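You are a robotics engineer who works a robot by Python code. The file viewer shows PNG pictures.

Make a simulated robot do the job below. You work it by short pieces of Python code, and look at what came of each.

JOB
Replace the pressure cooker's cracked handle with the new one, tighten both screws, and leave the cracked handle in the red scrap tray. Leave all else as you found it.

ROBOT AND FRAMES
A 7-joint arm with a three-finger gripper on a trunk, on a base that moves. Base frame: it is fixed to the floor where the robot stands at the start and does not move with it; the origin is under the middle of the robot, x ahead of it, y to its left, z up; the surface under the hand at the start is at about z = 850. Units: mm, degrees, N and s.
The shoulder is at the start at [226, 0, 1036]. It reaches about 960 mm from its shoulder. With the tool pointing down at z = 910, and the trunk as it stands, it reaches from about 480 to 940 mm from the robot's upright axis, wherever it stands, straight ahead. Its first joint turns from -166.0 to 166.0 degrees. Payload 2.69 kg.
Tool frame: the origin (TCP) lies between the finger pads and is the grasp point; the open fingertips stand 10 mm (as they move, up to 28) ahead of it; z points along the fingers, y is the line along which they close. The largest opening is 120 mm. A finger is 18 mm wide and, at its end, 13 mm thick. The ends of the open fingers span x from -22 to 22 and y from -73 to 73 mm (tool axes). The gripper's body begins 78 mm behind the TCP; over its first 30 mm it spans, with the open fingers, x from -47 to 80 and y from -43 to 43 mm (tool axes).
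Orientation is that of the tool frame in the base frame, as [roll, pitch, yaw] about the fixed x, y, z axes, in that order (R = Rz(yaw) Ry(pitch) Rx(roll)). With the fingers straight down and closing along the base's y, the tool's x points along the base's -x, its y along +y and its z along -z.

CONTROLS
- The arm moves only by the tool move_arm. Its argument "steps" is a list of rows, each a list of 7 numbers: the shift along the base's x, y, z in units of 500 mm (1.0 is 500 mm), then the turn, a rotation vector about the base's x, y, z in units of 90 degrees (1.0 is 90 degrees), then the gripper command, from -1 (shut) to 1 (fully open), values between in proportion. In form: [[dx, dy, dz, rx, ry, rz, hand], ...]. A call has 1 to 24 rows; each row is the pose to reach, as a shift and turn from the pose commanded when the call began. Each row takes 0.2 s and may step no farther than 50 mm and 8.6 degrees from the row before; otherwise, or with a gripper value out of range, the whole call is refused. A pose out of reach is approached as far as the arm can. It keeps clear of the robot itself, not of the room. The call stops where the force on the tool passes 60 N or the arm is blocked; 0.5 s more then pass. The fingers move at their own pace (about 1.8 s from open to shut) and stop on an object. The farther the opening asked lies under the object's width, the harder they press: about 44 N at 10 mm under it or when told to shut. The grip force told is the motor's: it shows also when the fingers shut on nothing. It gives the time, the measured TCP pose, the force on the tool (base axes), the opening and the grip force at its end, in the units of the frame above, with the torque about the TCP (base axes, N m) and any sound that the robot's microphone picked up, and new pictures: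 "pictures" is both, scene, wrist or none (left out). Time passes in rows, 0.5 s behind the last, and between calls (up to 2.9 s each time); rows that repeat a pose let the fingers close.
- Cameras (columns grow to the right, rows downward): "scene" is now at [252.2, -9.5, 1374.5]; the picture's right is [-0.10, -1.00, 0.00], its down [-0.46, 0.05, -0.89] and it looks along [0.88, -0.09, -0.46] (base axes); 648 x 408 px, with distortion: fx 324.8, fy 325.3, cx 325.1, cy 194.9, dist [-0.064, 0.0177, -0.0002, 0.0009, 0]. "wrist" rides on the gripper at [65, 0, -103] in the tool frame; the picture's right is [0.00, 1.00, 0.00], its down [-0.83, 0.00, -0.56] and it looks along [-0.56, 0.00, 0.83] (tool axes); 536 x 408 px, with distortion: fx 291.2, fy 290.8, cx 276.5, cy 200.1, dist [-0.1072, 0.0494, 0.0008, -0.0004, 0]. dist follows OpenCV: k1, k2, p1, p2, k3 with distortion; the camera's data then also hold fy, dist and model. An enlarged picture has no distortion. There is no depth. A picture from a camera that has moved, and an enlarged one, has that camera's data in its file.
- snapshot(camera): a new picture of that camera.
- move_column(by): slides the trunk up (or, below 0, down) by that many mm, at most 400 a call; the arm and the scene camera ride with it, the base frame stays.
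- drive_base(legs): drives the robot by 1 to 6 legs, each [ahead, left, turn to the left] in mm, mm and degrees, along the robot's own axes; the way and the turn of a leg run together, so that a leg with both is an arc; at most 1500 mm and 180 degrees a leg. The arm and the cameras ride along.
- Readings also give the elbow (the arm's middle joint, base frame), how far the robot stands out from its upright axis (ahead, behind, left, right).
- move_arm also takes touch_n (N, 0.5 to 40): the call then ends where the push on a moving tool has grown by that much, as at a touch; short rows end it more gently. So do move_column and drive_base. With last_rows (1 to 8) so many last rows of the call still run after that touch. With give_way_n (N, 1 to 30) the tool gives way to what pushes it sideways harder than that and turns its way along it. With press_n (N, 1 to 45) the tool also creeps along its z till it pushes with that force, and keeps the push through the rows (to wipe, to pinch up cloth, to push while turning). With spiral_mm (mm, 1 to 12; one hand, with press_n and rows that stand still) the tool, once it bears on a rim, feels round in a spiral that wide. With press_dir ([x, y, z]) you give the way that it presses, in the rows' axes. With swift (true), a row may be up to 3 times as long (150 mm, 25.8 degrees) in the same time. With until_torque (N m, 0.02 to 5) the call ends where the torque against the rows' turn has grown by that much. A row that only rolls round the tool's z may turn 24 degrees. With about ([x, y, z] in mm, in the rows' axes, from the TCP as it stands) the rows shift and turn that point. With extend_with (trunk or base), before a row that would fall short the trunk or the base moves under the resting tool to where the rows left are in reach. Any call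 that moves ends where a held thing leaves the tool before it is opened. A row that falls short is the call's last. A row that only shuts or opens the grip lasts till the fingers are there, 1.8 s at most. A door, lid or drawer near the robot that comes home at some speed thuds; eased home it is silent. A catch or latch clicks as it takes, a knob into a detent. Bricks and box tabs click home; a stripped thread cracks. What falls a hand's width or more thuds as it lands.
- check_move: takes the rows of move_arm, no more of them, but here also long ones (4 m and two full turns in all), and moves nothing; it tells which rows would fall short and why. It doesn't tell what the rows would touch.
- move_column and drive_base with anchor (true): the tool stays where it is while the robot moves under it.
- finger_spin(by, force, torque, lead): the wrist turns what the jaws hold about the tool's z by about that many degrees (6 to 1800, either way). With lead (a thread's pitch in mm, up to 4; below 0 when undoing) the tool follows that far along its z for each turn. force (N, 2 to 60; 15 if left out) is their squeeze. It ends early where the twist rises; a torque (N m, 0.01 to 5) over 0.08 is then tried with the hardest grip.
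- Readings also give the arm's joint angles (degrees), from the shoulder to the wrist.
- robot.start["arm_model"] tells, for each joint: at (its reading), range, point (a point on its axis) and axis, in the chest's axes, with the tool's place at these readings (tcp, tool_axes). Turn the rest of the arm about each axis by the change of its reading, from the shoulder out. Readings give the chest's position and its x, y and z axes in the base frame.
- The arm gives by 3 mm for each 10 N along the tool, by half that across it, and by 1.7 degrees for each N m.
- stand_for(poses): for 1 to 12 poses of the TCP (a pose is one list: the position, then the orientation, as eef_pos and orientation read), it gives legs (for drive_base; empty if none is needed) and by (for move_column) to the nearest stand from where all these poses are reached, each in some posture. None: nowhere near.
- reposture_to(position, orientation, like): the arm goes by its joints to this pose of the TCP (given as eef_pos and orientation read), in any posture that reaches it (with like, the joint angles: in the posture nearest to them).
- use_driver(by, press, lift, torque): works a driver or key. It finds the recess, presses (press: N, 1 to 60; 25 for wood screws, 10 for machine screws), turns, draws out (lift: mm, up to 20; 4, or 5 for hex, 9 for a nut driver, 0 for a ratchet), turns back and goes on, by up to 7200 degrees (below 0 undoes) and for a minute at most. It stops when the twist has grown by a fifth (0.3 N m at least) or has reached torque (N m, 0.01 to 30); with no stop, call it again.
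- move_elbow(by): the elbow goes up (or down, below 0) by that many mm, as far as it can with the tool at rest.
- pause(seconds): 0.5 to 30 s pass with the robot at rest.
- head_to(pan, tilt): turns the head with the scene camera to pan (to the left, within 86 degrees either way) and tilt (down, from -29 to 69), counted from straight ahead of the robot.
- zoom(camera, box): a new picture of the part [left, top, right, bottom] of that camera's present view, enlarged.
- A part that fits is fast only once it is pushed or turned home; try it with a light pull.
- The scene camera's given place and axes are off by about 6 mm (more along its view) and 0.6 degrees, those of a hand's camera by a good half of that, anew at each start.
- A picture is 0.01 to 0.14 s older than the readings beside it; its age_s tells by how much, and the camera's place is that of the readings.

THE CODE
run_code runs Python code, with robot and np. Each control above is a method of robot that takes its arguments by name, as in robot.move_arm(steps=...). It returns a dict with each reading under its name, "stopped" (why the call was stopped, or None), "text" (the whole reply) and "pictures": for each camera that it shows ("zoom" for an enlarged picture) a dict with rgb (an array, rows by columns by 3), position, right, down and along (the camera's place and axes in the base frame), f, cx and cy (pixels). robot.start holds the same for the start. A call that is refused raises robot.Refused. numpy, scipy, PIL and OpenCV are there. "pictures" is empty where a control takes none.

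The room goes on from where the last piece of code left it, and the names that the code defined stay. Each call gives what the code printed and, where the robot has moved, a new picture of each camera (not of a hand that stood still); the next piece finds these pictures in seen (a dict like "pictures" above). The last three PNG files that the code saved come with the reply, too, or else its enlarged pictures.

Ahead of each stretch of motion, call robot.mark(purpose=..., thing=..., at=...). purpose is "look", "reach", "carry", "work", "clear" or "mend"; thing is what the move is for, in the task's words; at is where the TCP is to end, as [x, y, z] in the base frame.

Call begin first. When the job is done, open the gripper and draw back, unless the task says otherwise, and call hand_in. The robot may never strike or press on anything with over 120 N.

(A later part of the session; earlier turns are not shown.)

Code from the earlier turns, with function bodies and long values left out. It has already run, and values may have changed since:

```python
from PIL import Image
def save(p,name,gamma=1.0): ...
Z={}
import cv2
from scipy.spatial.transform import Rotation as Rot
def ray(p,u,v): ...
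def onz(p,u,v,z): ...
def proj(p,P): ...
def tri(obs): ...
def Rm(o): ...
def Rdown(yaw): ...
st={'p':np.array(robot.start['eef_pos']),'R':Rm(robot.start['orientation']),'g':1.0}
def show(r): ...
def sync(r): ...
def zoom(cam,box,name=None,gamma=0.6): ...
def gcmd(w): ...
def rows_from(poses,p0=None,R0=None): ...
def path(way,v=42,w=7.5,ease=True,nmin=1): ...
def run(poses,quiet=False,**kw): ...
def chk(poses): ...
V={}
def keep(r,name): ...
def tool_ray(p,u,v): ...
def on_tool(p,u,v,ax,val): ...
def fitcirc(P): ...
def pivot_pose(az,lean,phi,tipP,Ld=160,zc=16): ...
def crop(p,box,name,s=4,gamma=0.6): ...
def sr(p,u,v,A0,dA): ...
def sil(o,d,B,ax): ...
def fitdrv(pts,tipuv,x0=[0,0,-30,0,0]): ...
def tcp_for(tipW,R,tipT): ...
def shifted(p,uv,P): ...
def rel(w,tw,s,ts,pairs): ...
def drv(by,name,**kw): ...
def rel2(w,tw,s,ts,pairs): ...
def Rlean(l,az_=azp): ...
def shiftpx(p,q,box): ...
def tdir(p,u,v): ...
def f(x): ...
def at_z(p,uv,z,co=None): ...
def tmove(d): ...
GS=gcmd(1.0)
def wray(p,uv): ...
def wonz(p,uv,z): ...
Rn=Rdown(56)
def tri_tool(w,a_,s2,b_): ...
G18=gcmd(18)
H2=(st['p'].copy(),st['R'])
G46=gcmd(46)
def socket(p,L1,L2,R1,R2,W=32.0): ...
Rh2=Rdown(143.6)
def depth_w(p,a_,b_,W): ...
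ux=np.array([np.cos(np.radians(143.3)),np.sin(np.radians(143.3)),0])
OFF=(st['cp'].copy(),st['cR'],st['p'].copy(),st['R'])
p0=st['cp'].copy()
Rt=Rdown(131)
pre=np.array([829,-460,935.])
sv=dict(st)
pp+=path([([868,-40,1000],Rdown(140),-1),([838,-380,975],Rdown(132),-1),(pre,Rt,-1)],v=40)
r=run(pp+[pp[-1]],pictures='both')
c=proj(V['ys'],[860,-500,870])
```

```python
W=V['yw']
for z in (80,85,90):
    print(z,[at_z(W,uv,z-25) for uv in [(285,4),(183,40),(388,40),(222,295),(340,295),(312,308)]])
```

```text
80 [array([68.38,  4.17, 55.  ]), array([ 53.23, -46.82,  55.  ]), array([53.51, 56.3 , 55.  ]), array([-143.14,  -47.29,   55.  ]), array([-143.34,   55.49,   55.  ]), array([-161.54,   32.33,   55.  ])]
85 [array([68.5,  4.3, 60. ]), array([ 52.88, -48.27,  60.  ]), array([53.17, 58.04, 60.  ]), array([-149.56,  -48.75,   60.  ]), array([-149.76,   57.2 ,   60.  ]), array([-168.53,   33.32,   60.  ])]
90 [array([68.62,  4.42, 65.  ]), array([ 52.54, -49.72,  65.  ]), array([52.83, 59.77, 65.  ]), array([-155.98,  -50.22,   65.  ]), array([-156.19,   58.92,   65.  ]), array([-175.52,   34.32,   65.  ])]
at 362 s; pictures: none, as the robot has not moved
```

```python
p1=tmove([6,4.3,0]);p1[2]=893
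r=run(path([(p1+[0,0,20],Rt,-1),(p1,Rt,-1)],v=18),pictures='none',quiet=True);show(r)
r=run([(p1-[0,0,dz],Rt,-1) for dz in np.arange(2,17,1.5)],touch_n=3,pictures='none',quiet=True);show(r)
zoom('scene',[c[0]-75,c[1]-60,c[0]+75,c[1]+50],'s55')
```

```text
{'t': 363.2, 'stopped': None, 'eef_pos': [827.3, -451.9, 892.5], 'orientation': [179.9, -0.1, 130.8], 'ft_force': [-0.4, 0.3, -0.5], 'wrist_torque': [0.06, 0.04, 0.01], 'grip_width': 32.0, 'grip_force': 44.3, 'joint angles': [0.5, 102.4, 93.3, 68.8, -102.7, -91.6, -19.9], 'elbow': [671.4, -128.4, 1113.8]}
{'t': 365.2, 'stopped': "stopped in row 8: the force on the tool changed by as much as was asked; the commanded pose now lies on the row's line, as far along as the tool got", 'eef_pos': [828.0, -452.8, 884.5], 'orientation': [179.9, 0.6, 130.8], 'ft_force': [-0.4, -0.1, 0.1], 'wrist_torque': [-0.07, -0.05, -0.02], 'grip_width': 32.0, 'grip_force': 43.5, 'joint angles': [0.0, 101.6, 93.3, 69.9, -101.8, -90.5, -20.4], 'elbow': [671.0, -126.0, 1107.9]}
at 365 s; pictures: scene, wrist, s55.png
```

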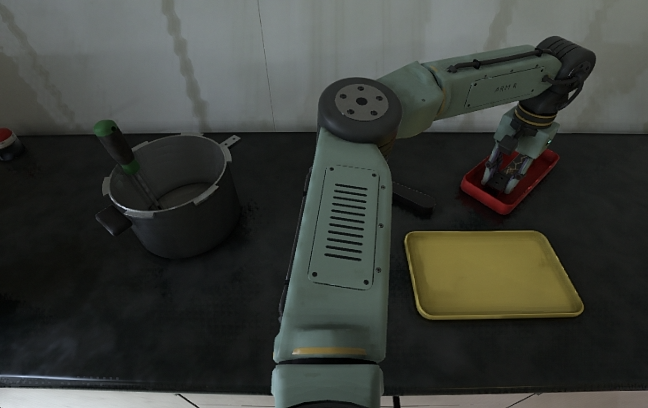

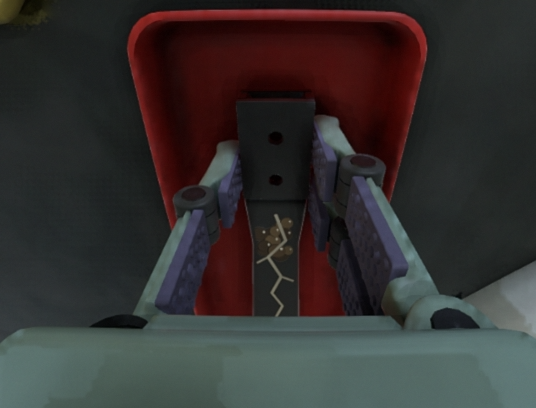

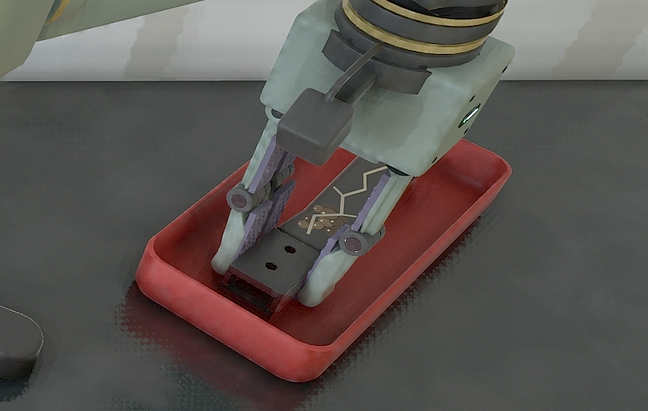

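```python
st['cp']=np.array([p1[0],p1[1],st['p'][2]]);st['cR']=Rt
def run(poses,quiet=True,**kw):
    kw.setdefault('pictures','none')
    for i in range(0,len(poses),24):
        ch=poses[i:i+24];start=(st['cp'].copy(),st['cR'])
        r=robot.move_arm(steps=rows_from(ch),**kw); sync(r); st['g']=ch[-1][2]
        if r['stopped'] and 'on the row' in r['stopped']:
            pl=[start]+[(q[0],q[1]) for q in ch];best=None
            for a_,b_ in zip(pl[:-1],pl[1:]):
                e=b_[0]-a_[0];t=np.clip((st['p']-a_[0])@e/(e@e),0,1) if e@e>1e-9 else 1.0
                P=a_[0]+t*e;dd=np.linalg.norm(P-st['p'])
                if best is None or dd<best[0]: best=(dd,P,a_[1]*Rot.from_rotvec((a_[1].inv()*b_[1]).as_rotvec()*t))
            st['cp']=best[1];st['cR']=best[2]
        elif r['stopped'] or any(k in kw for k in('press_n','give_way_n')):
            st['cp']=st['p'].copy();st['cR']=st['R']
        else: st['cp']=ch[-1][0].copy();st['cR']=ch[-1][1]
        if r['stopped']: break
    if quiet: print(r['t'],r['eef_pos'],r['orientation'],'F',r['ft_force'],'T',r['wrist_torque'],'w',r['grip_width'],r['grip_force'],'cmd',st['cp'],'j',r['joint angles'][5:],(r['stopped'] or '')[:70],[l for l in r['text'].split('\n') if 'sound' in l or 'heard' in l])
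    else: print(r['text'])
    return r
OLD=(st['cp'].copy(),Rt)
robot.mark(purpose='clear',thing='cracked handle',at=list(map(float,st['cp']+[0,0,40])))
p0=st['cp'].copy();G44=gcmd(44)
r=run([(p0,Rt,G44),(p0+[0,0,8],Rt,G44),(p0+[0,0,24],Rt,G44),(p0+[0,0,40],Rt,G44)])
zoom('wrist',[215,55,340,190],'w56')
pre=H2[0]+[0,0,18]
robot.mark(purpose='reach',thing='rear screw in the new handle',at=list(map(float,H2[0])))
pp=path([([833,-400,950],Rdown(112),gcmd(34)),(pre+[0,-10,20],Rdown(62),G18),(pre,Rn,G18)],v=36);chk(pp)
r=run(pp+[pp[-1]],pictures='both')
zoom('wrist',[240,70,320,160],'w57')
```

```text
366.7 [828.2, -451.6, 923.8] [-179.8, -0.1, 130.7] F [0.1, 0.6, 0.4] T [-0.02, 0.01, -0.01] w 43.4 0.0 cmd [ 828.33 -452.65  924.5 ] j [-94.9, -19.2]  []
every row is in reach
369.5 [840.2, -187.9, 914.4] [-179.9, 0.1, 55.7] F [0.3, 0.3, 0.1] T [-0.01, -0.01, 0.03] w 18.0 0.1 cmd [ 840.4 -187.7  914.6] j [-97.6, 66.6]  []
at 370 s; pictures: scene, wrist, w56.png, w57.png
```

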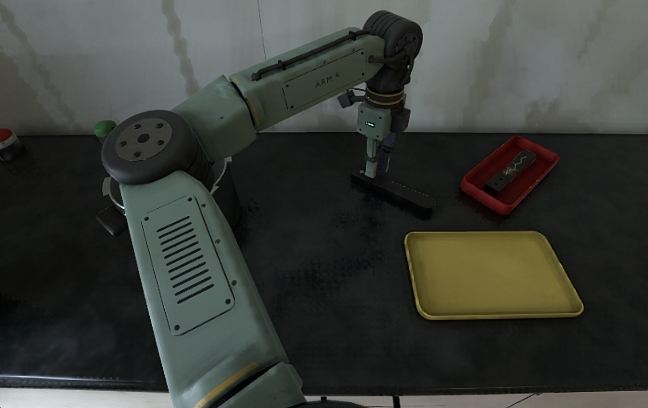

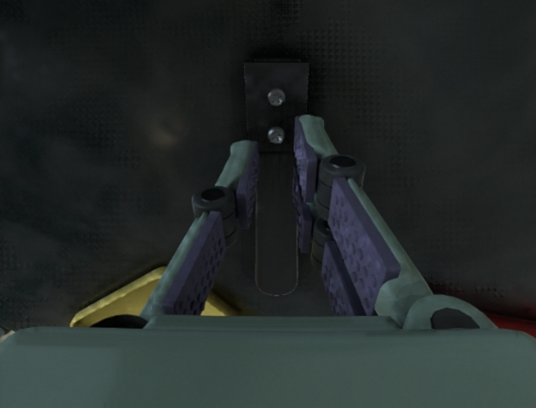

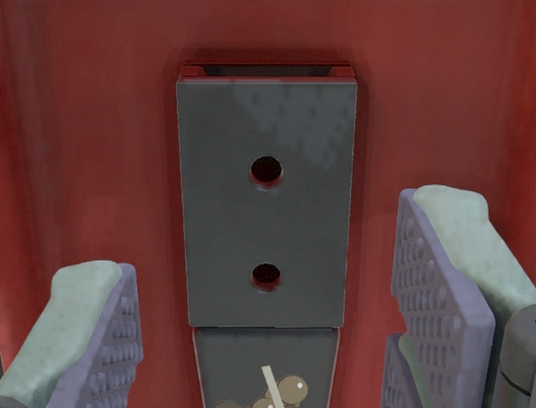

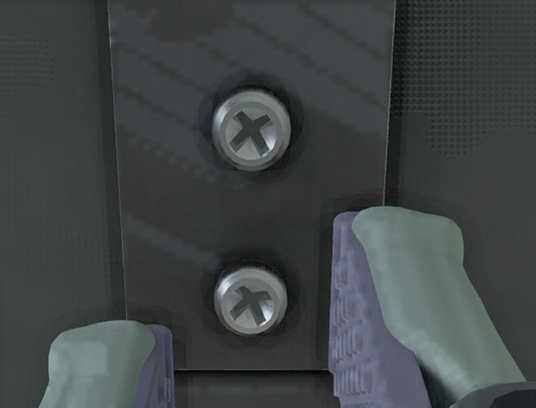

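```python
p=Z['w57'];z,m1,ang,y0=socket(p,(109,20),(125,310),(395,20),(383,200));z=depth_w(p,(113.5,100),(390.5,100),32)
h=at_z(p,(251,303),z-3.7);print(z,h,at_z(p,(251,132),z-3.7))
d=np.array([h[0]-6.3,h[1]+0.1,z-33]);print(d)
p1=tmove(d);zz=st['R'].apply([0,0,1])
pp=[(tmove(d*[1,1,0.35]),Rn,G18),(tmove(d*[1,1,0.7]),Rn,G18),(p1,Rn,G18)]+[(p1+zz*s,Rn,G18) for s in np.arange(1,7,1)]
r=run(pp,touch_n=3)
zoom('wrist',[245,100,310,165],'w58')
```

```text
z 47.17 34.69 m1 [38.67  0.12 40.93] m2 [12.62 -0.02 40.93] ang 0.31 y0 -0.09
47.03466834135104 [ 5.88 -0.01 43.33] [26.36  0.   43.33]
[-0.42  0.09 14.03]
371.5 [839.4, -187.9, 898.5] [-179.9, 0.1, 55.7] F [-0.5, 0.0, 1.0] T [0.0, -0.01, 0.02] w 18.0 0.1 cmd [ 840.2  -188.11  898.5 ] j [-96.7, 66.2] stopped in row 7: the force on the tool changed by as much as was aske []
at 372 s; pictures: scene, wrist, w58.png
```

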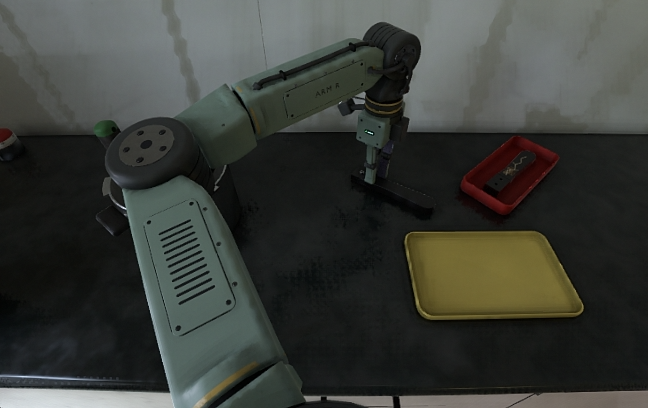

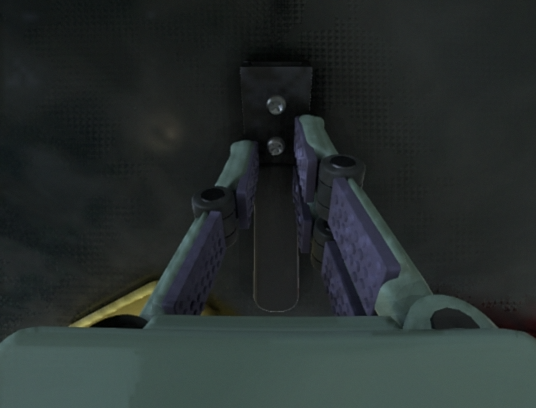

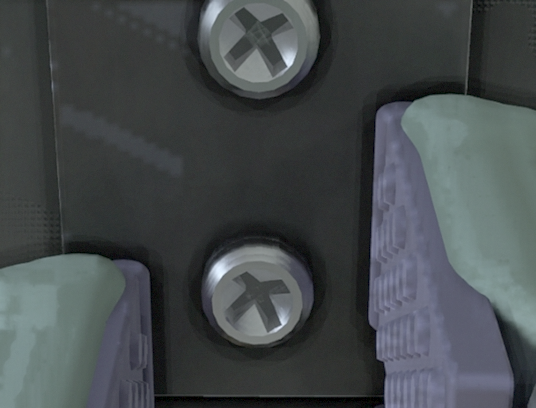

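```python
p=Z['w58'];z=depth_w(p,(49,50),(468,50),32);print(z,at_z(p,(257,303),z-3.7))
p1=st['cp']+zz*0.5
r=run([(p1,Rn,G18),(p1,Rn,GS),(p1,Rn,GS)])
zoom('wrist',[245,100,310,165],'w59')
robot.mark(purpose='carry',thing='screw, to rest in the cracked handle',at=[822.,-445.,902.])
r=run([(p1+[0,0,dz],Rn,GS) for dz in (2,5,9,14,20,26)])
zoom('wrist',[245,100,310,165],'w60')
zoom('scene',[352,150,392,190],'s60')
```

```text
31.22348721017099 [ 5.85 -0.24 27.52]
372.8 [839.5, -187.9, 898.5] [-179.9, 0.1, 55.7] F [0.0, 0.6, 1.2] T [-0.04, 0.0, -0.02] w 8.8 43.9 cmd [ 840.2  -188.11  898.  ] j [-96.7, 66.2]  []
374.5 [839.3, -188.6, 925.2] [-179.9, 0.1, 55.7] F [-0.1, -0.8, -0.2] T [0.0, 0.02, 0.02] w 8.8 43.4 cmd [ 840.2  -188.11  924.  ] j [-99.1, 66.4]  []
at 374 s; pictures: scene, wrist, w59.png, w60.png, s60.png
```

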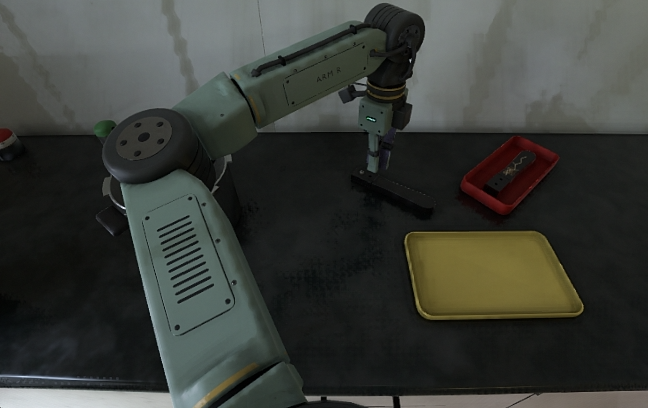

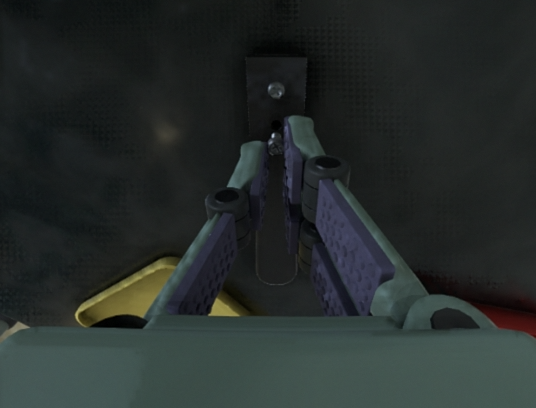

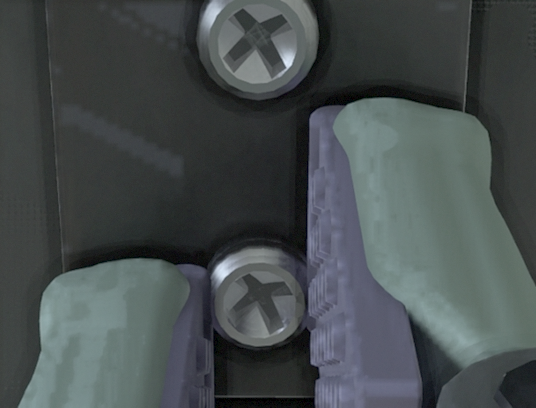

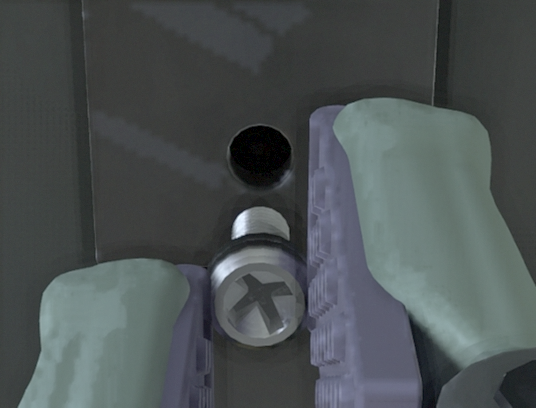

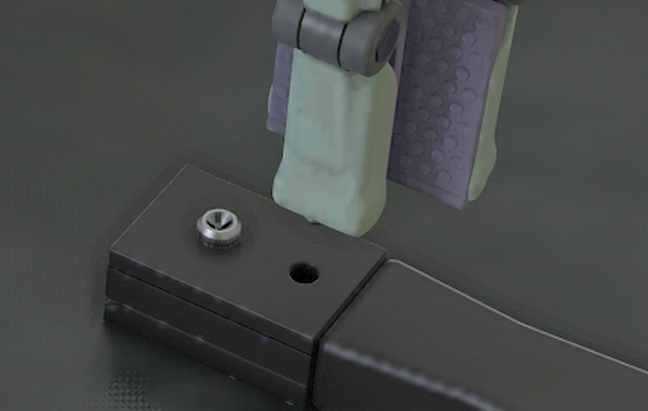

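```python
SC=at_z(Z['w60'],(261,207),41)-[2.25,0,0];print(SC)
p=Z['w56'];z=depth_w(p,(178,110),(356,110),32);o1=at_z(p,(266,173),z);o2=at_z(p,(266,277),z);print(z,o1,o2)
pc=np.array([828.33,-452.65,924.5]);O1=pc+Rt.apply(o1);O2=pc+Rt.apply(o2);print(O1,O2)
pre=O1-Rt.apply(SC)+[0,0,6]
pp=path([([836,-240,945],Rdown(72),GS),(pre+[2,25,30],Rdown(124),GS),(pre,Rt,GS)],v=34);chk(pp)
print(min(q[0][2] for q in pp[:-3]))
r=run(pp+[pp[-1]],pictures='both')
zoom('wrist',[240,90,320,165],'w61')
```

```text
[ 6.58  0.08 41.  ]
53.25605147222576 [17.11  0.36 53.26] [-3.68  0.38 53.26]
[ 817.38 -439.5   871.24] [ 831.03 -455.18  871.24]
every row is in reach
930.4959385620581
377.0 [821.7, -443.5, 918.5] [-179.8, 0.1, 130.7] F [1.3, -0.4, -0.1] T [0.01, -0.01, -0.01] w 8.8 44.0 cmd [ 821.63 -444.52  918.24] j [-94.2, -20.8]  []
at 377 s; pictures: scene, wrist, w61.png
```

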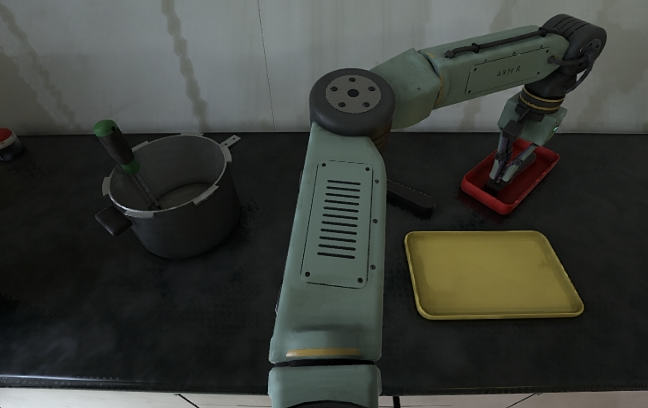

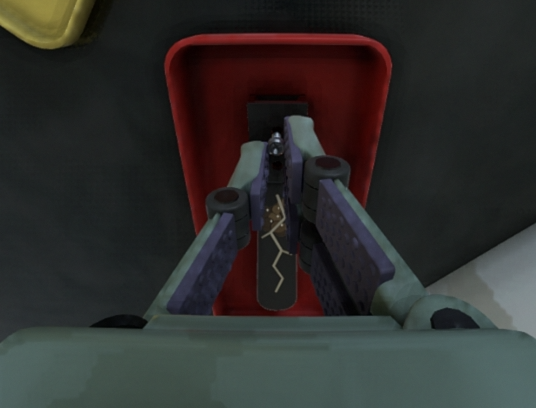

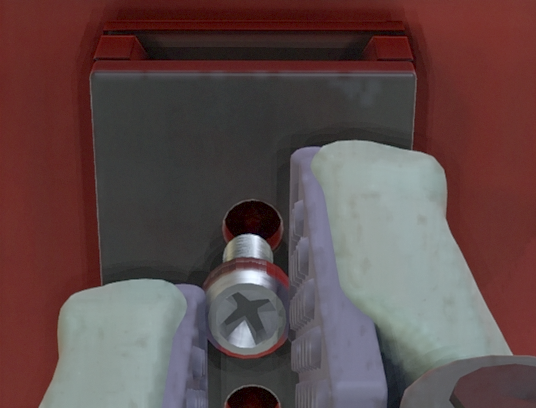

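```python
p=Z['w61'];z=depth_w(p,(91.5,100),(415,100),32.0);h=at_z(p,(252.5,199),z)-[3.1,0,0];print(z,h,at_z(p,(252.5,227),z),at_z(p,(248,234),41))
h=(h+at_z(p,(252.5,227),z))/2
def feed(h,R,n=13):
    d=h-SC;print('d',d)
    p1=tmove([d[0],d[1],d[2]-3]);zz=st['R'].apply([0,0,1])
    return run([(p1,R,GS),(p1,R,GS)]+[(p1+zz*s,R,GS) for s in np.arange(1.5,n+0.1,1.5)],touch_n=2.5)
r=feed(h,Rt,12)
zoom('wrist',[240,90,320,165],'w62')
```

```text
47.38296489944108 [ 7.12  0.49 47.38] [ 7.24  0.49 47.38] [ 8.89  0.03 41.  ]
d [0.6  0.41 6.38]
379.3 [821.0, -443.2, 902.9] [-179.7, 0.1, 130.6] F [-0.5, -0.5, 0.4] T [0.0, 0.01, -0.01] w 8.8 44.0 cmd [ 821.52 -443.86  902.86] j [-93.2, -21.2]  []
at 379 s; pictures: scene, wrist, w62.png
```

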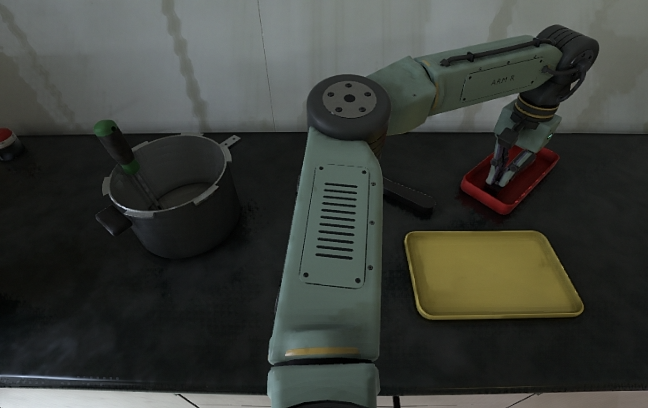

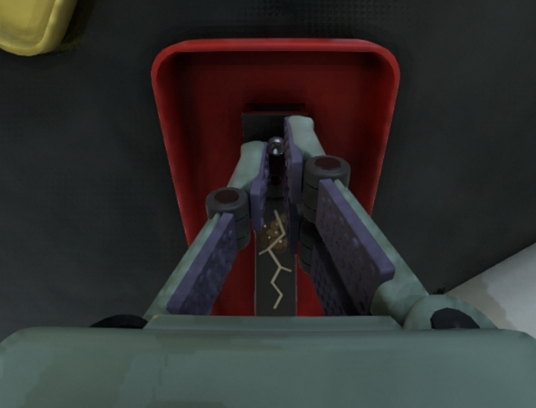

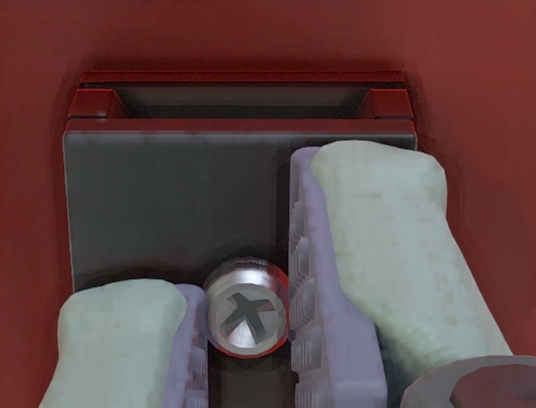

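```python
OP1=st['cp'].copy()
def release(R,up=(8,20)):
    p0=st['cp'].copy()
    return run([(p0+[0,0,0.3],R,GS),(p0+[0,0,0.3],R,G18)]+[(p0+[0,0,u],R,G18) for u in up])
robot.mark(purpose='clear',thing='screw',at=list(map(float,st['cp']+[0,0,20])))
r=release(Rt)
zoom('wrist',[240,70,320,160],'w63')
NP2=np.array([840.2,-188.11,898.5]);NP1=NP2+Rn.apply([20.3,0,0])
pre=NP1+[0,0,14]
robot.mark(purpose='reach',thing='front screw in the new handle',at=list(map(float,NP1)))
pp=path([([828,-395,945],Rdown(112),G18),(pre+[0,-10,22],Rdown(62),G18),(pre,Rn,G18)],v=36)
r=run(pp+[pp[-1]],pictures='both')
zoom('wrist',[240,80,320,160],'w64')
```

```text
380.8 [821.2, -443.7, 923.0] [-179.7, 0.1, 130.6] F [-0.2, -0.2, -0.3] T [0.01, -0.03, -0.01] w 17.5 0.1 cmd [ 821.52 -443.86  922.86] j [-94.3, -20.5]  []
383.6 [850.6, -170.9, 914.2] [-179.8, 0.0, 55.8] F [-0.3, 0.0, -0.4] T [0.01, 0.03, -0.02] w 17.5 0.0 cmd [ 851.55 -171.28  912.5 ] j [-97.8, 69.5]  []
at 384 s; pictures: scene, wrist, w63.png, w64.png
```

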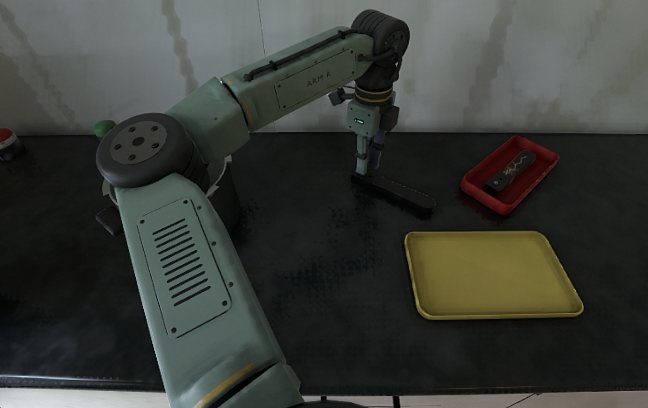

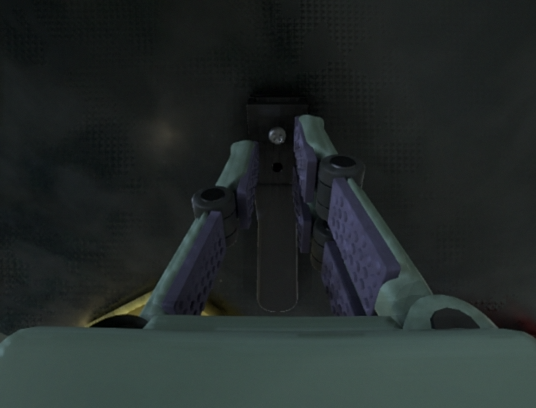

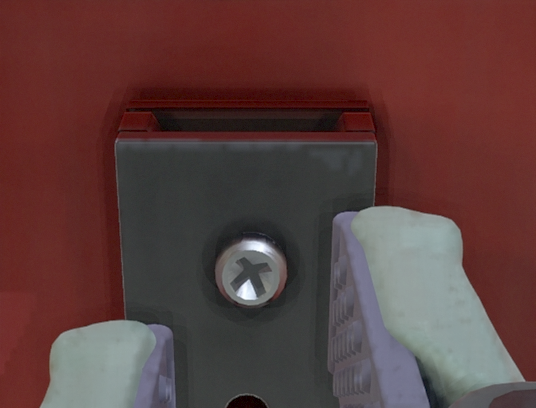

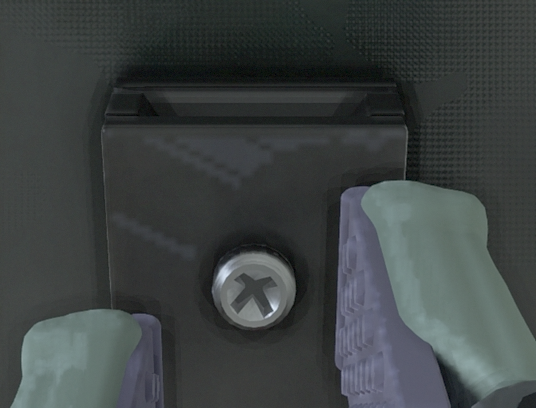

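```python
def pick(z,h,R,name):
    d=np.array([h[0]-6.4,h[1]+0.1,z-33]);print('d',d)
    p1=tmove(d);zz=st['R'].apply([0,0,1])
    pp=[(tmove(d*[1,1,0.35]),R,G18),(tmove(d*[1,1,0.7]),R,G18),(p1,R,G18)]+[(p1+zz*s,R,G18) for s in np.arange(1,7,1)]
    r=run(pp,touch_n=3)
    zoom('wrist',[245,100,310,165],name+'a')
    return r
def grab(R,name,thing,at):
    zz=st['R'].apply([0,0,1]);p1=st['cp']+zz*0.7
    r=run([(p1,R,G18),(p1,R,GS),(p1,R,GS)])
    if r['grip_width']<7.5: print('NOT HELD');zoom('wrist',[245,100,310,165],name+'b');return r
    robot.mark(purpose='carry',thing=thing,at=list(map(float,at)))
    r=run([(p1+[0,0,dz],R,GS) for dz in (2,5,9,14,20,26)])
    zoom('wrist',[245,100,310,165],name+'b');return r
p=Z['w64'];z=depth_w(p,(103,150),(406.5,150),32);h=at_z(p,(254.5,294),z-3.7);print(z,h)
r=pick(z,h,Rn,'w65')
if r['stopped']: r=grab(Rn,'w65','screw, to rest in the cracked handle',[835,-460,902])
```

```text
46.33292357927774 [ 5.64  0.61 42.63]
d [-0.76  0.71 13.33]
385.7 [851.8, -171.7, 898.5] [-179.8, 0.1, 55.8] F [0.1, -0.3, 0.9] T [0.01, -0.02, 0.0] w 17.5 0.0 cmd [ 851.67 -172.28  898.5 ] j [-97.0, 69.1] stopped in row 8: the force on the tool changed by as much as was aske []
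386.9 [851.8, -171.7, 898.5] [-179.8, 0.1, 55.8] F [0.5, 0.4, 0.4] T [0.03, -0.02, 0.02] w 8.5 44.1 cmd [ 851.67 -172.28  897.8 ] j [-97.0, 69.1]  []
388.5 [850.5, -172.6, 923.9] [-179.8, 0.1, 55.8] F [-0.5, 0.1, 0.4] T [-0.02, -0.01, -0.02] w 8.5 44.3 cmd [ 851.67 -172.28  923.8 ] j [-99.3, 69.3]  []
at 389 s; pictures: scene, wrist, w65a.png, w65b.png
```

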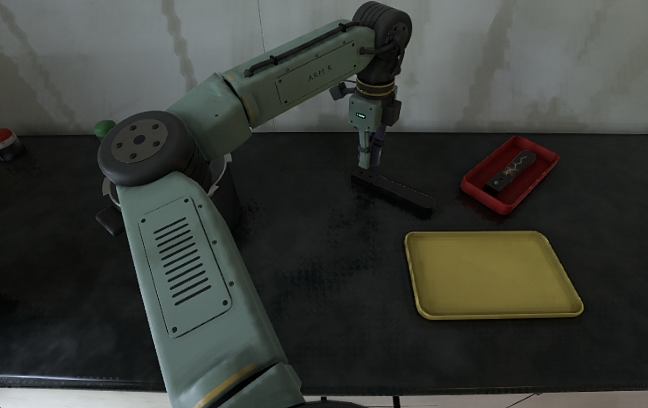

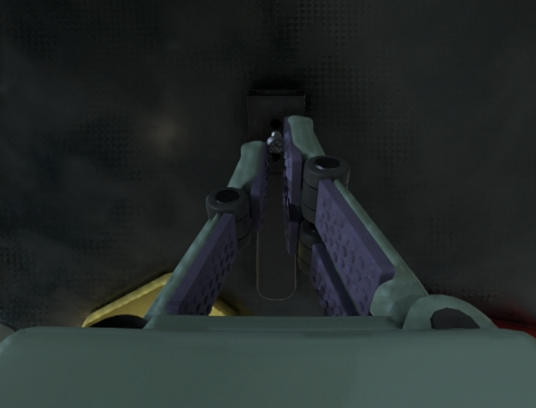

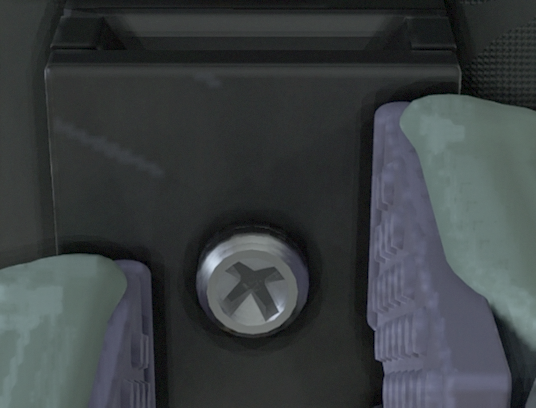

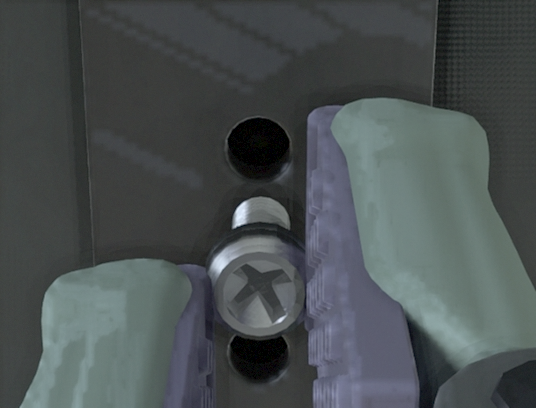

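```python
SC0=SC.copy();SC=at_z(Z['w65b'],(262,197),41)-[2.25,0,0];print(SC)
pre=OP1+Rt.apply([-20.9-(SC[0]-SC0[0]),-0.2,0])+[0,0,15]
pp=path([([846,-235,945],Rdown(72),GS),(pre+[2,25,30],Rdown(124),GS),(pre,Rt,GS)],v=34)
r=run(pp+[pp[-1]],pictures='both')
zoom('wrist',[240,75,320,160],'w66')
```

```text
[ 7.47  0.17 41.  ]
391.2 [834.8, -460.6, 917.7] [-179.8, 0.2, 130.8] F [0.0, 0.6, 0.3] T [0.01, -0.02, 0.01] w 8.5 43.8 cmd [ 835.67 -460.43  917.86] j [-95.2, -18.2]  []
at 391 s; pictures: scene, wrist, w66.png
```

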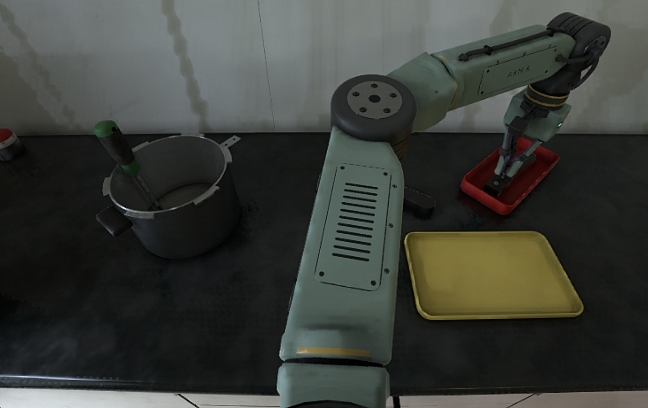

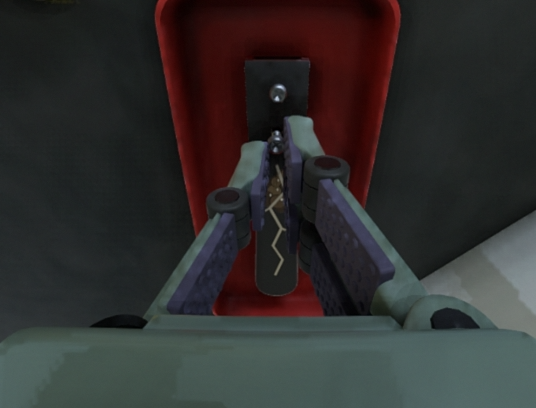

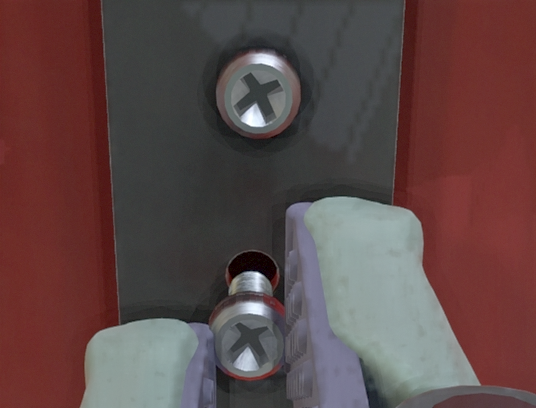

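```python
p=Z['w66'];z=depth_w(p,(106.5,100),(400,100),32.0);h=at_z(p,(252.5,250),z)-[3.1,0,0];print(z,h,at_z(p,(252.5,274),z),at_z(p,(250,271),41))
h=(h+at_z(p,(252.5,274),z))/2
r=feed(h,Rt,12)
zoom('wrist',[240,75,320,160],'w67')
```

```text
46.07239738481063 [ 7.37  0.28 46.07] [ 7.58  0.28 46.07] [ 9.82 -0.01 41.  ]
d [0.01 0.11 5.07]
393.5 [837.0, -461.2, 903.2] [-179.9, 0.1, 130.6] F [0.2, 0.5, -0.2] T [0.0, -0.01, 0.02] w 8.5 44.0 cmd [ 835.74 -460.43  903.79] j [-94.4, -18.4]  []
at 394 s; pictures: scene, wrist, w67.png
```

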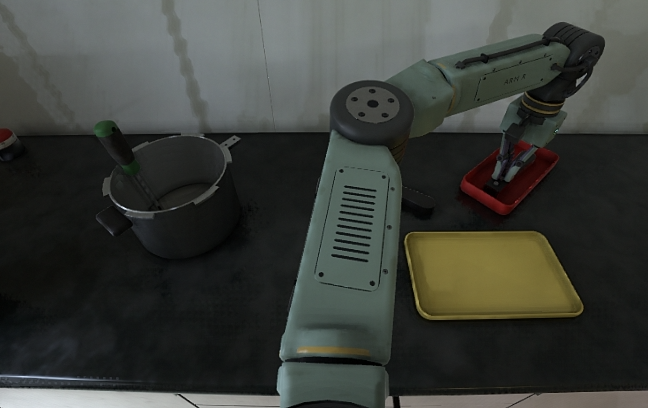

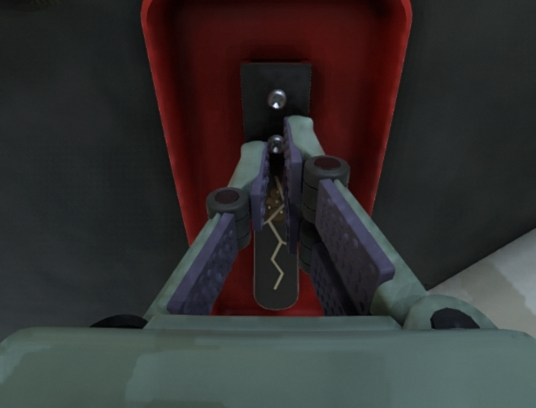

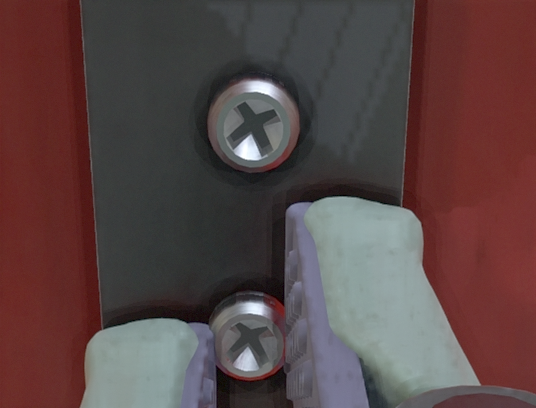

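```python
OP2=st['cp'].copy()
robot.mark(purpose='clear',thing='screw',at=list(map(float,st['cp']+[0,0,20])))
r=release(Rt)
zoom('wrist',[240,70,320,160],'w68')
gNH=np.array([851.67,-172.28,880.9])+Rn.apply([-10.5,0,0]);pre=gNH+[0,0,27]
robot.mark(purpose='reach',thing='new handle',at=list(map(float,gNH)))
pp=path([([836,-405,945],Rdown(112),gcmd(26)),(pre+[0,-10,24],Rdown(62),G46),(pre,Rn,G46)],v=36)
r=run(pp+[pp[-1]],pictures='both');keep(r,'z')
zoom('wrist',[215,55,340,190],'w69')
```

```text
394.9 [835.8, -458.9, 924.4] [-179.9, 0.1, 130.6] F [-0.2, 0.6, -0.1] T [-0.02, 0.02, 0.01] w 18.3 0.1 cmd [ 835.74 -460.43  923.79] j [-95.4, -17.8]  []
397.6 [845.7, -181.4, 906.6] [-180.0, 0.2, 55.8] F [0.2, -0.5, 0.4] T [0.0, -0.01, 0.01] w 45.9 0.0 cmd [ 845.8  -180.98  907.9 ] j [-97.6, 67.5]  []
at 398 s; pictures: scene, wrist, w68.png, w69.png
```

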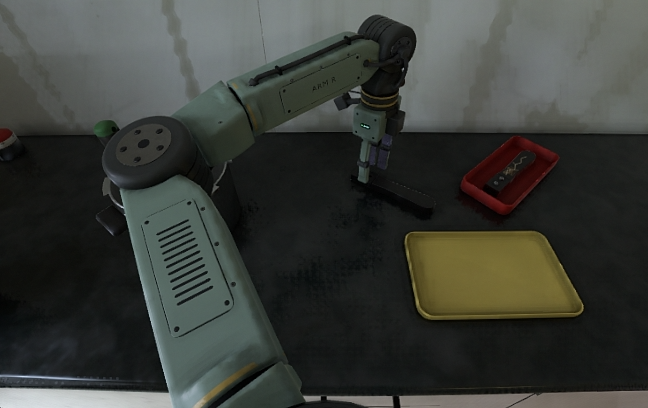

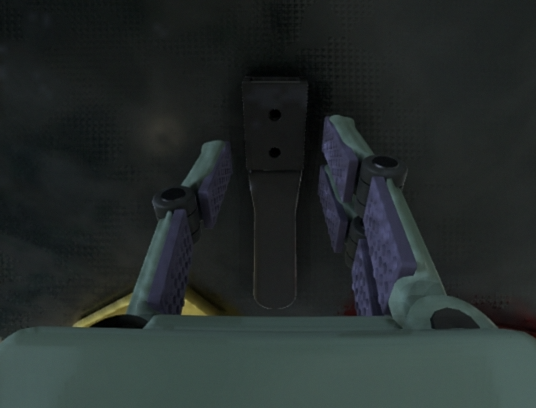

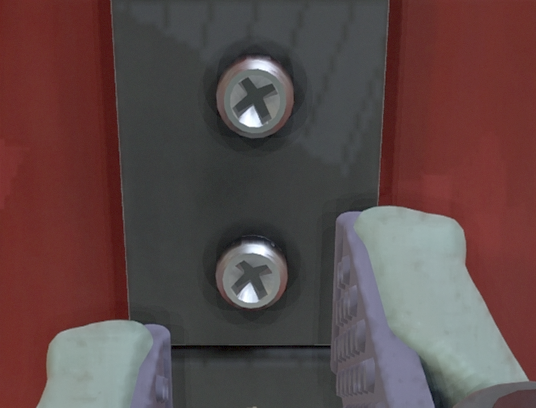

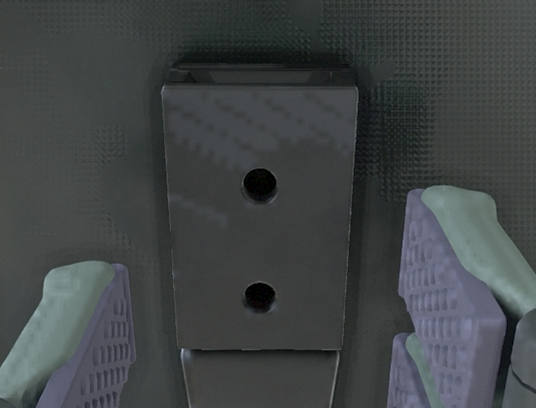

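```python
p=Z['w69'];z,m1,ang,y0=socket(p,(162,92),(177,346),(358,92),(343.5,346))
mo=at_z(p,(260,86),z);print('mouth',mo,'holes',at_z(p,(260,186),z),at_z(p,(260,297),z))
d=np.array([mo[0]-33,y0+0.2,z-13.6]);print(d)
Rn2=Rn*Rot.from_euler('z',ang+0.1,degrees=True)
g1=tmove(d)
pp=path([(tmove(d*[1,1,0.5]),Rn2,gcmd(43)),(g1,Rn2,gcmd(42))],v=10)
r=run(pp+[pp[-1]],touch_n=4)
g1=st['cp'].copy()
r=run([(g1,Rn2,-1),(g1,Rn2,-1),(g1,Rn2,-1)],pictures='wrist')
zoom('wrist',[215,70,340,200],'w70')
```

```text
z 40.2 39.09 m1 [34.26 -0.65 39.64] m2 [-12.1   -0.74  39.64] ang 0.12 y0 -0.72
mouth [35.18 -0.65 39.64] holes [18.9  -0.7  39.64] [-1.86 -0.76 39.64]
[ 2.18 -0.52 26.04]
399.1 [846.9, -178.5, 881.5] [-179.9, 0.2, 55.5] F [0.8, 0.3, -0.7] T [-0.02, -0.02, -0.03] w 43.1 0.1 cmd [ 846.54 -178.97  881.85] j [-96.3, 68.0]  []
400.9 [846.9, -178.5, 881.6] [180.0, 0.2, 55.6] F [0.8, -0.4, -0.3] T [-0.02, 0.02, 0.02] w 32.2 43.7 cmd [ 846.54 -178.97  881.85] j [-96.3, 67.9]  []
at 401 s; pictures: scene, wrist, w70.png
```

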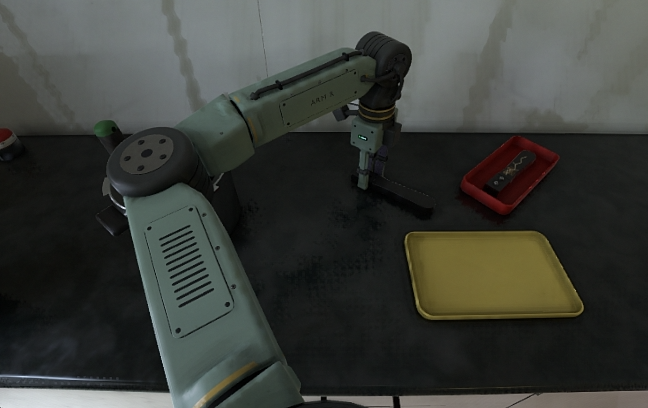

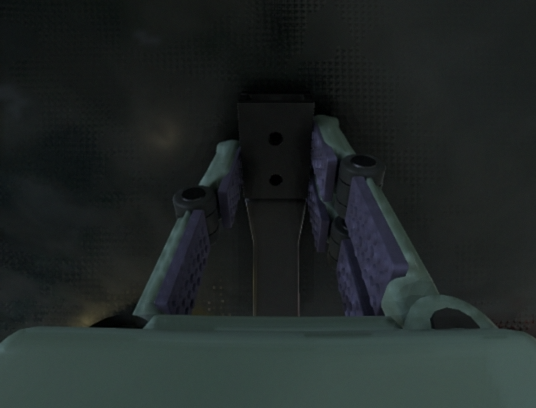

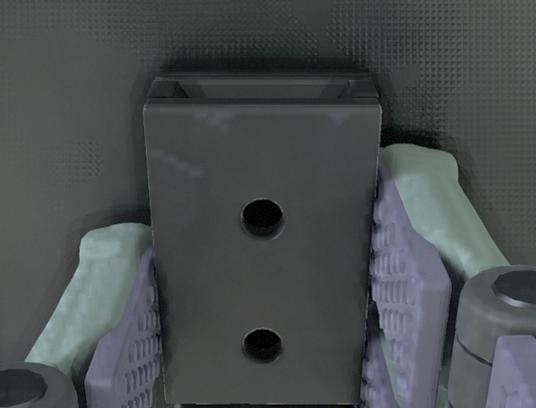

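```python
pre=OFF[0]-ux*3+[0,0,2.0]
robot.mark(purpose='carry',thing='new handle to the bracket',at=list(map(float,pre)))
pp=path([(st['cp']+[0,3,35],Rn2,-1),([866,-60,985],Rdown(105),-1),(pre+[-6,-8,24],Rdown(141),-1),(pre+[0,0,8],Rh2,-1),(pre,Rh2,-1)],v=34);chk(pp)
print(max((q[0]+q[1].apply([-130,0,0]))[0]+16 for q in pp))
r=run(pp+[pp[-1]],pictures='both');keep(r,'A')
zoom('wrist',[215,0,340,130],'w71')
zoom('scene',[215,112,270,158],'s71')
```

```text
every row is in reach
1019.805076297257
404.3 [898.6, 62.0, 972.4] [-179.9, -0.2, 143.5] F [0.5, -0.4, -1.1] T [0.05, 0.07, -0.02] w 32.2 43.7 cmd [899.17  61.67 972.2 ] j [-101.4, 14.7]  []
at 404 s; pictures: scene, wrist, w71.png, s71.png
```

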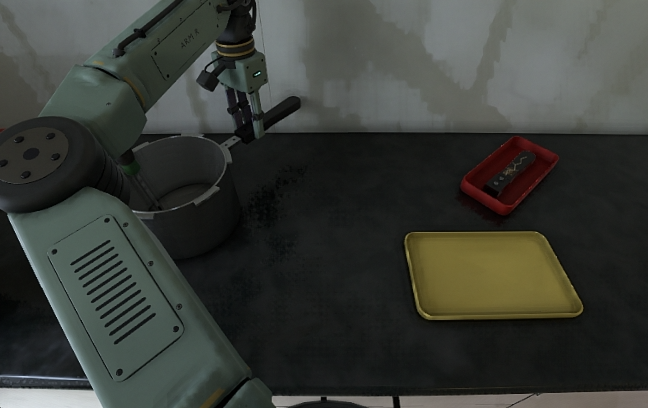

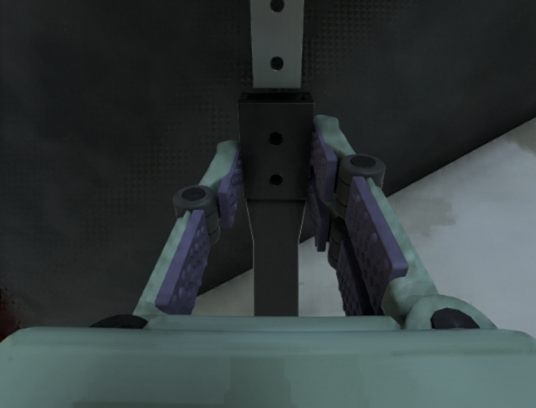

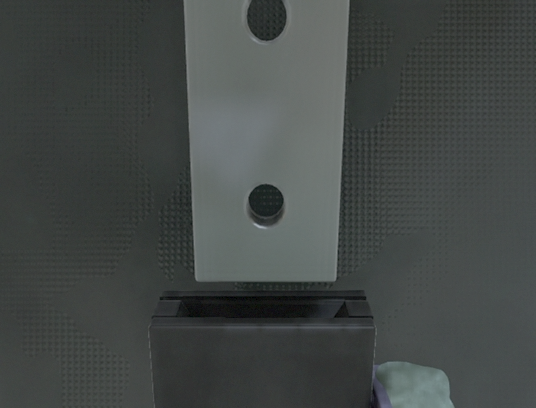

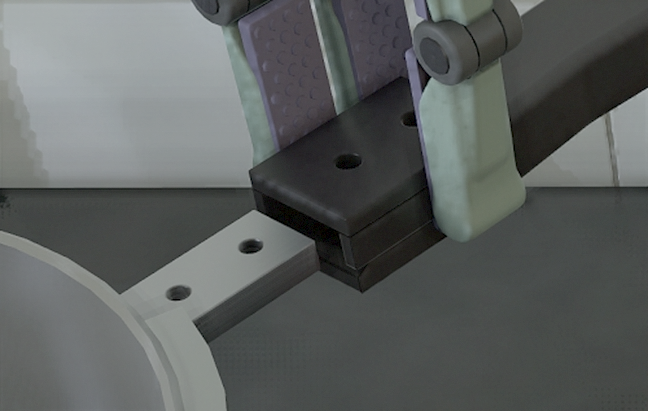

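```python
zoom('wrist',[170,250,330,330],'w72')
zoom('scene',[262,85,312,125],'s72')
a_=np.hstack([cv2.resize(V[k]['rgb'][88:160,215:310],None,fx=7,fy=7,interpolation=cv2.INTER_CUBIC) for k in('xs','As')])
Image.fromarray((255*(a_/255.)**0.5).astype(np.uint8)).save('cmp.png')
```

```text
at 404 s; pictures: w72.png, s72.png, cmp.png
```

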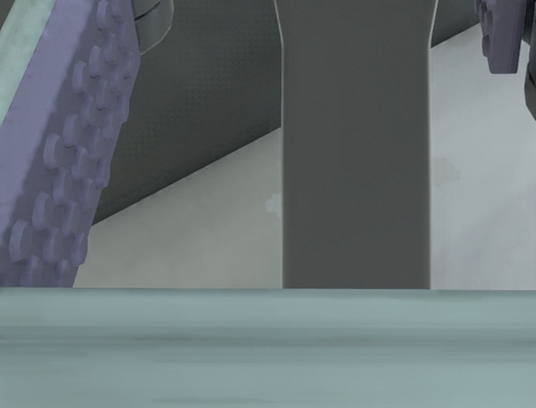

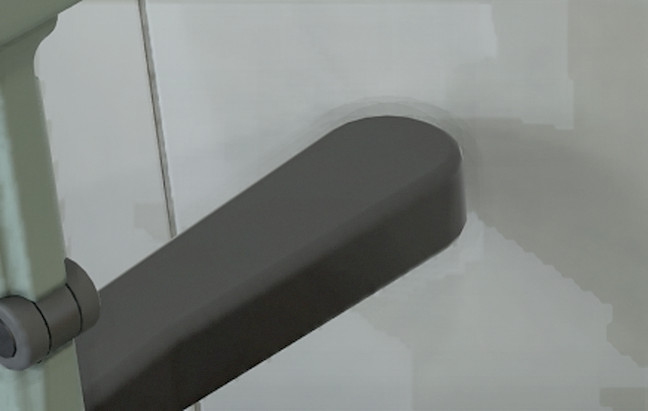

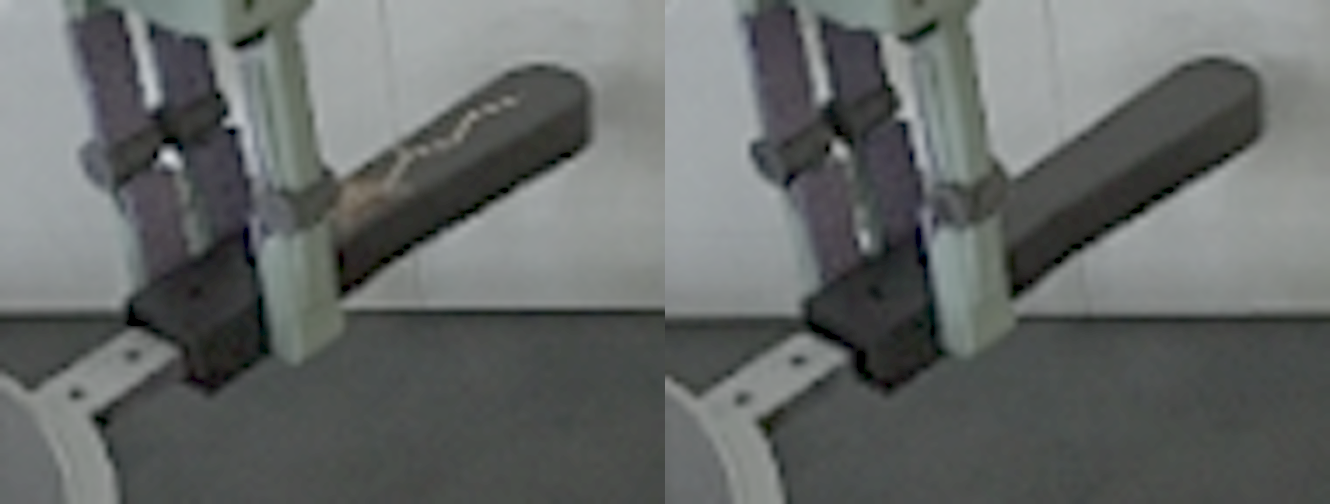

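```python
zoom('wrist',[215,70,340,200],'w73')
def ecc(A,B_,box):
    g_=lambda p:cv2.resize(cv2.cvtColor(p['rgb'],cv2.COLOR_RGB2GRAY)[box[1]:box[3],box[0]:box[2]].astype(np.float32)**0.5,None,fx=4,fy=4,interpolation=cv2.INTER_CUBIC)
    M=np.eye(2,3,dtype=np.float32);cc,M=cv2.findTransformECC(g_(A),g_(B_),M,cv2.MOTION_TRANSLATION,(3,200,1e-6));return M[:,2]/4,round(cc,3)
print('end',ecc(V['xs'],V['As'],[289,92,306,112]),'rim',ecc(V['xs'],V['As'],[185,130,230,200]))
for nm,w,s,th,ts,wh,hh,sh,cor in [('old',Z['w53'],Z['s53'],[(266,38),(265.5,227.5)],[(176,286),(248,240)],Z['w51'],(261.5,217),(333,160),[((145,322),(328,223)),((379,322),(234,168))]),
                             ('new',Z['w71'],Z['s71'],[(267,16),(266,205)],[(178,293),(250,246)],Z['w73'],(262,219),(347,161),[((149,327),(347,225)),((376,327),(249,169))])]:
    z=depth_w(w,th[0],th[1],20.9);t2=at_z(w,th[1],z);t1=at_z(w,th[0],z);P,R=w['eef']
    s2=shifted(s,ts[1],P+R.apply(t2))
    print(nm,'tongue',t1,t2,'chk',tri_tool(w,th[0],s2,ts[0]))
    wh=dict(wh);wh['eef']=w['eef']
    print('  hole',tri_tool(wh,hh,s2,sh),[tri_tool(w,a,s2,b) for a,b in cor])
    if nm=='new':
        s3=dict(Z['s72']);s3['position']=s2['position'];snew=s3
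```

```text
end (array([ 1.05, -1.02], dtype=float32), 0.992) rim (array([0.31, 0.79], dtype=float32), 0.975)
old tongue [65.19  0.3  16.3 ] [44.29  0.25 16.3 ] chk (array([65.19,  0.3 , 16.57]), array([65.48,  0.49, 16.57]))
  hole (array([18.38, -0.32,  9.52]), array([17.28, -0.78,  9.08])) [(array([ 33.44, -16.  ,  10.74]), array([ 33.58, -15.94,  10.78])), (array([33.86, 15.35,  9.15]), array([33.21, 15.  ,  9.02]))]
new tongue [67.42  0.42 19.78] [46.52  0.32 19.78] chk (array([67.43,  0.42, 20.32]), array([67.8 ,  0.67, 20.31]))
  hole (array([16.43, -0.27, 13.67]), array([15.65, -0.6 , 13.36])) [(array([ 31.42, -16.18,  15.78]), array([ 31.21, -16.28,  15.71])), (array([32.06, 15.55, 13.42]), array([31.48, 15.23, 13.31]))]
at 404 s; pictures: w73.png
```

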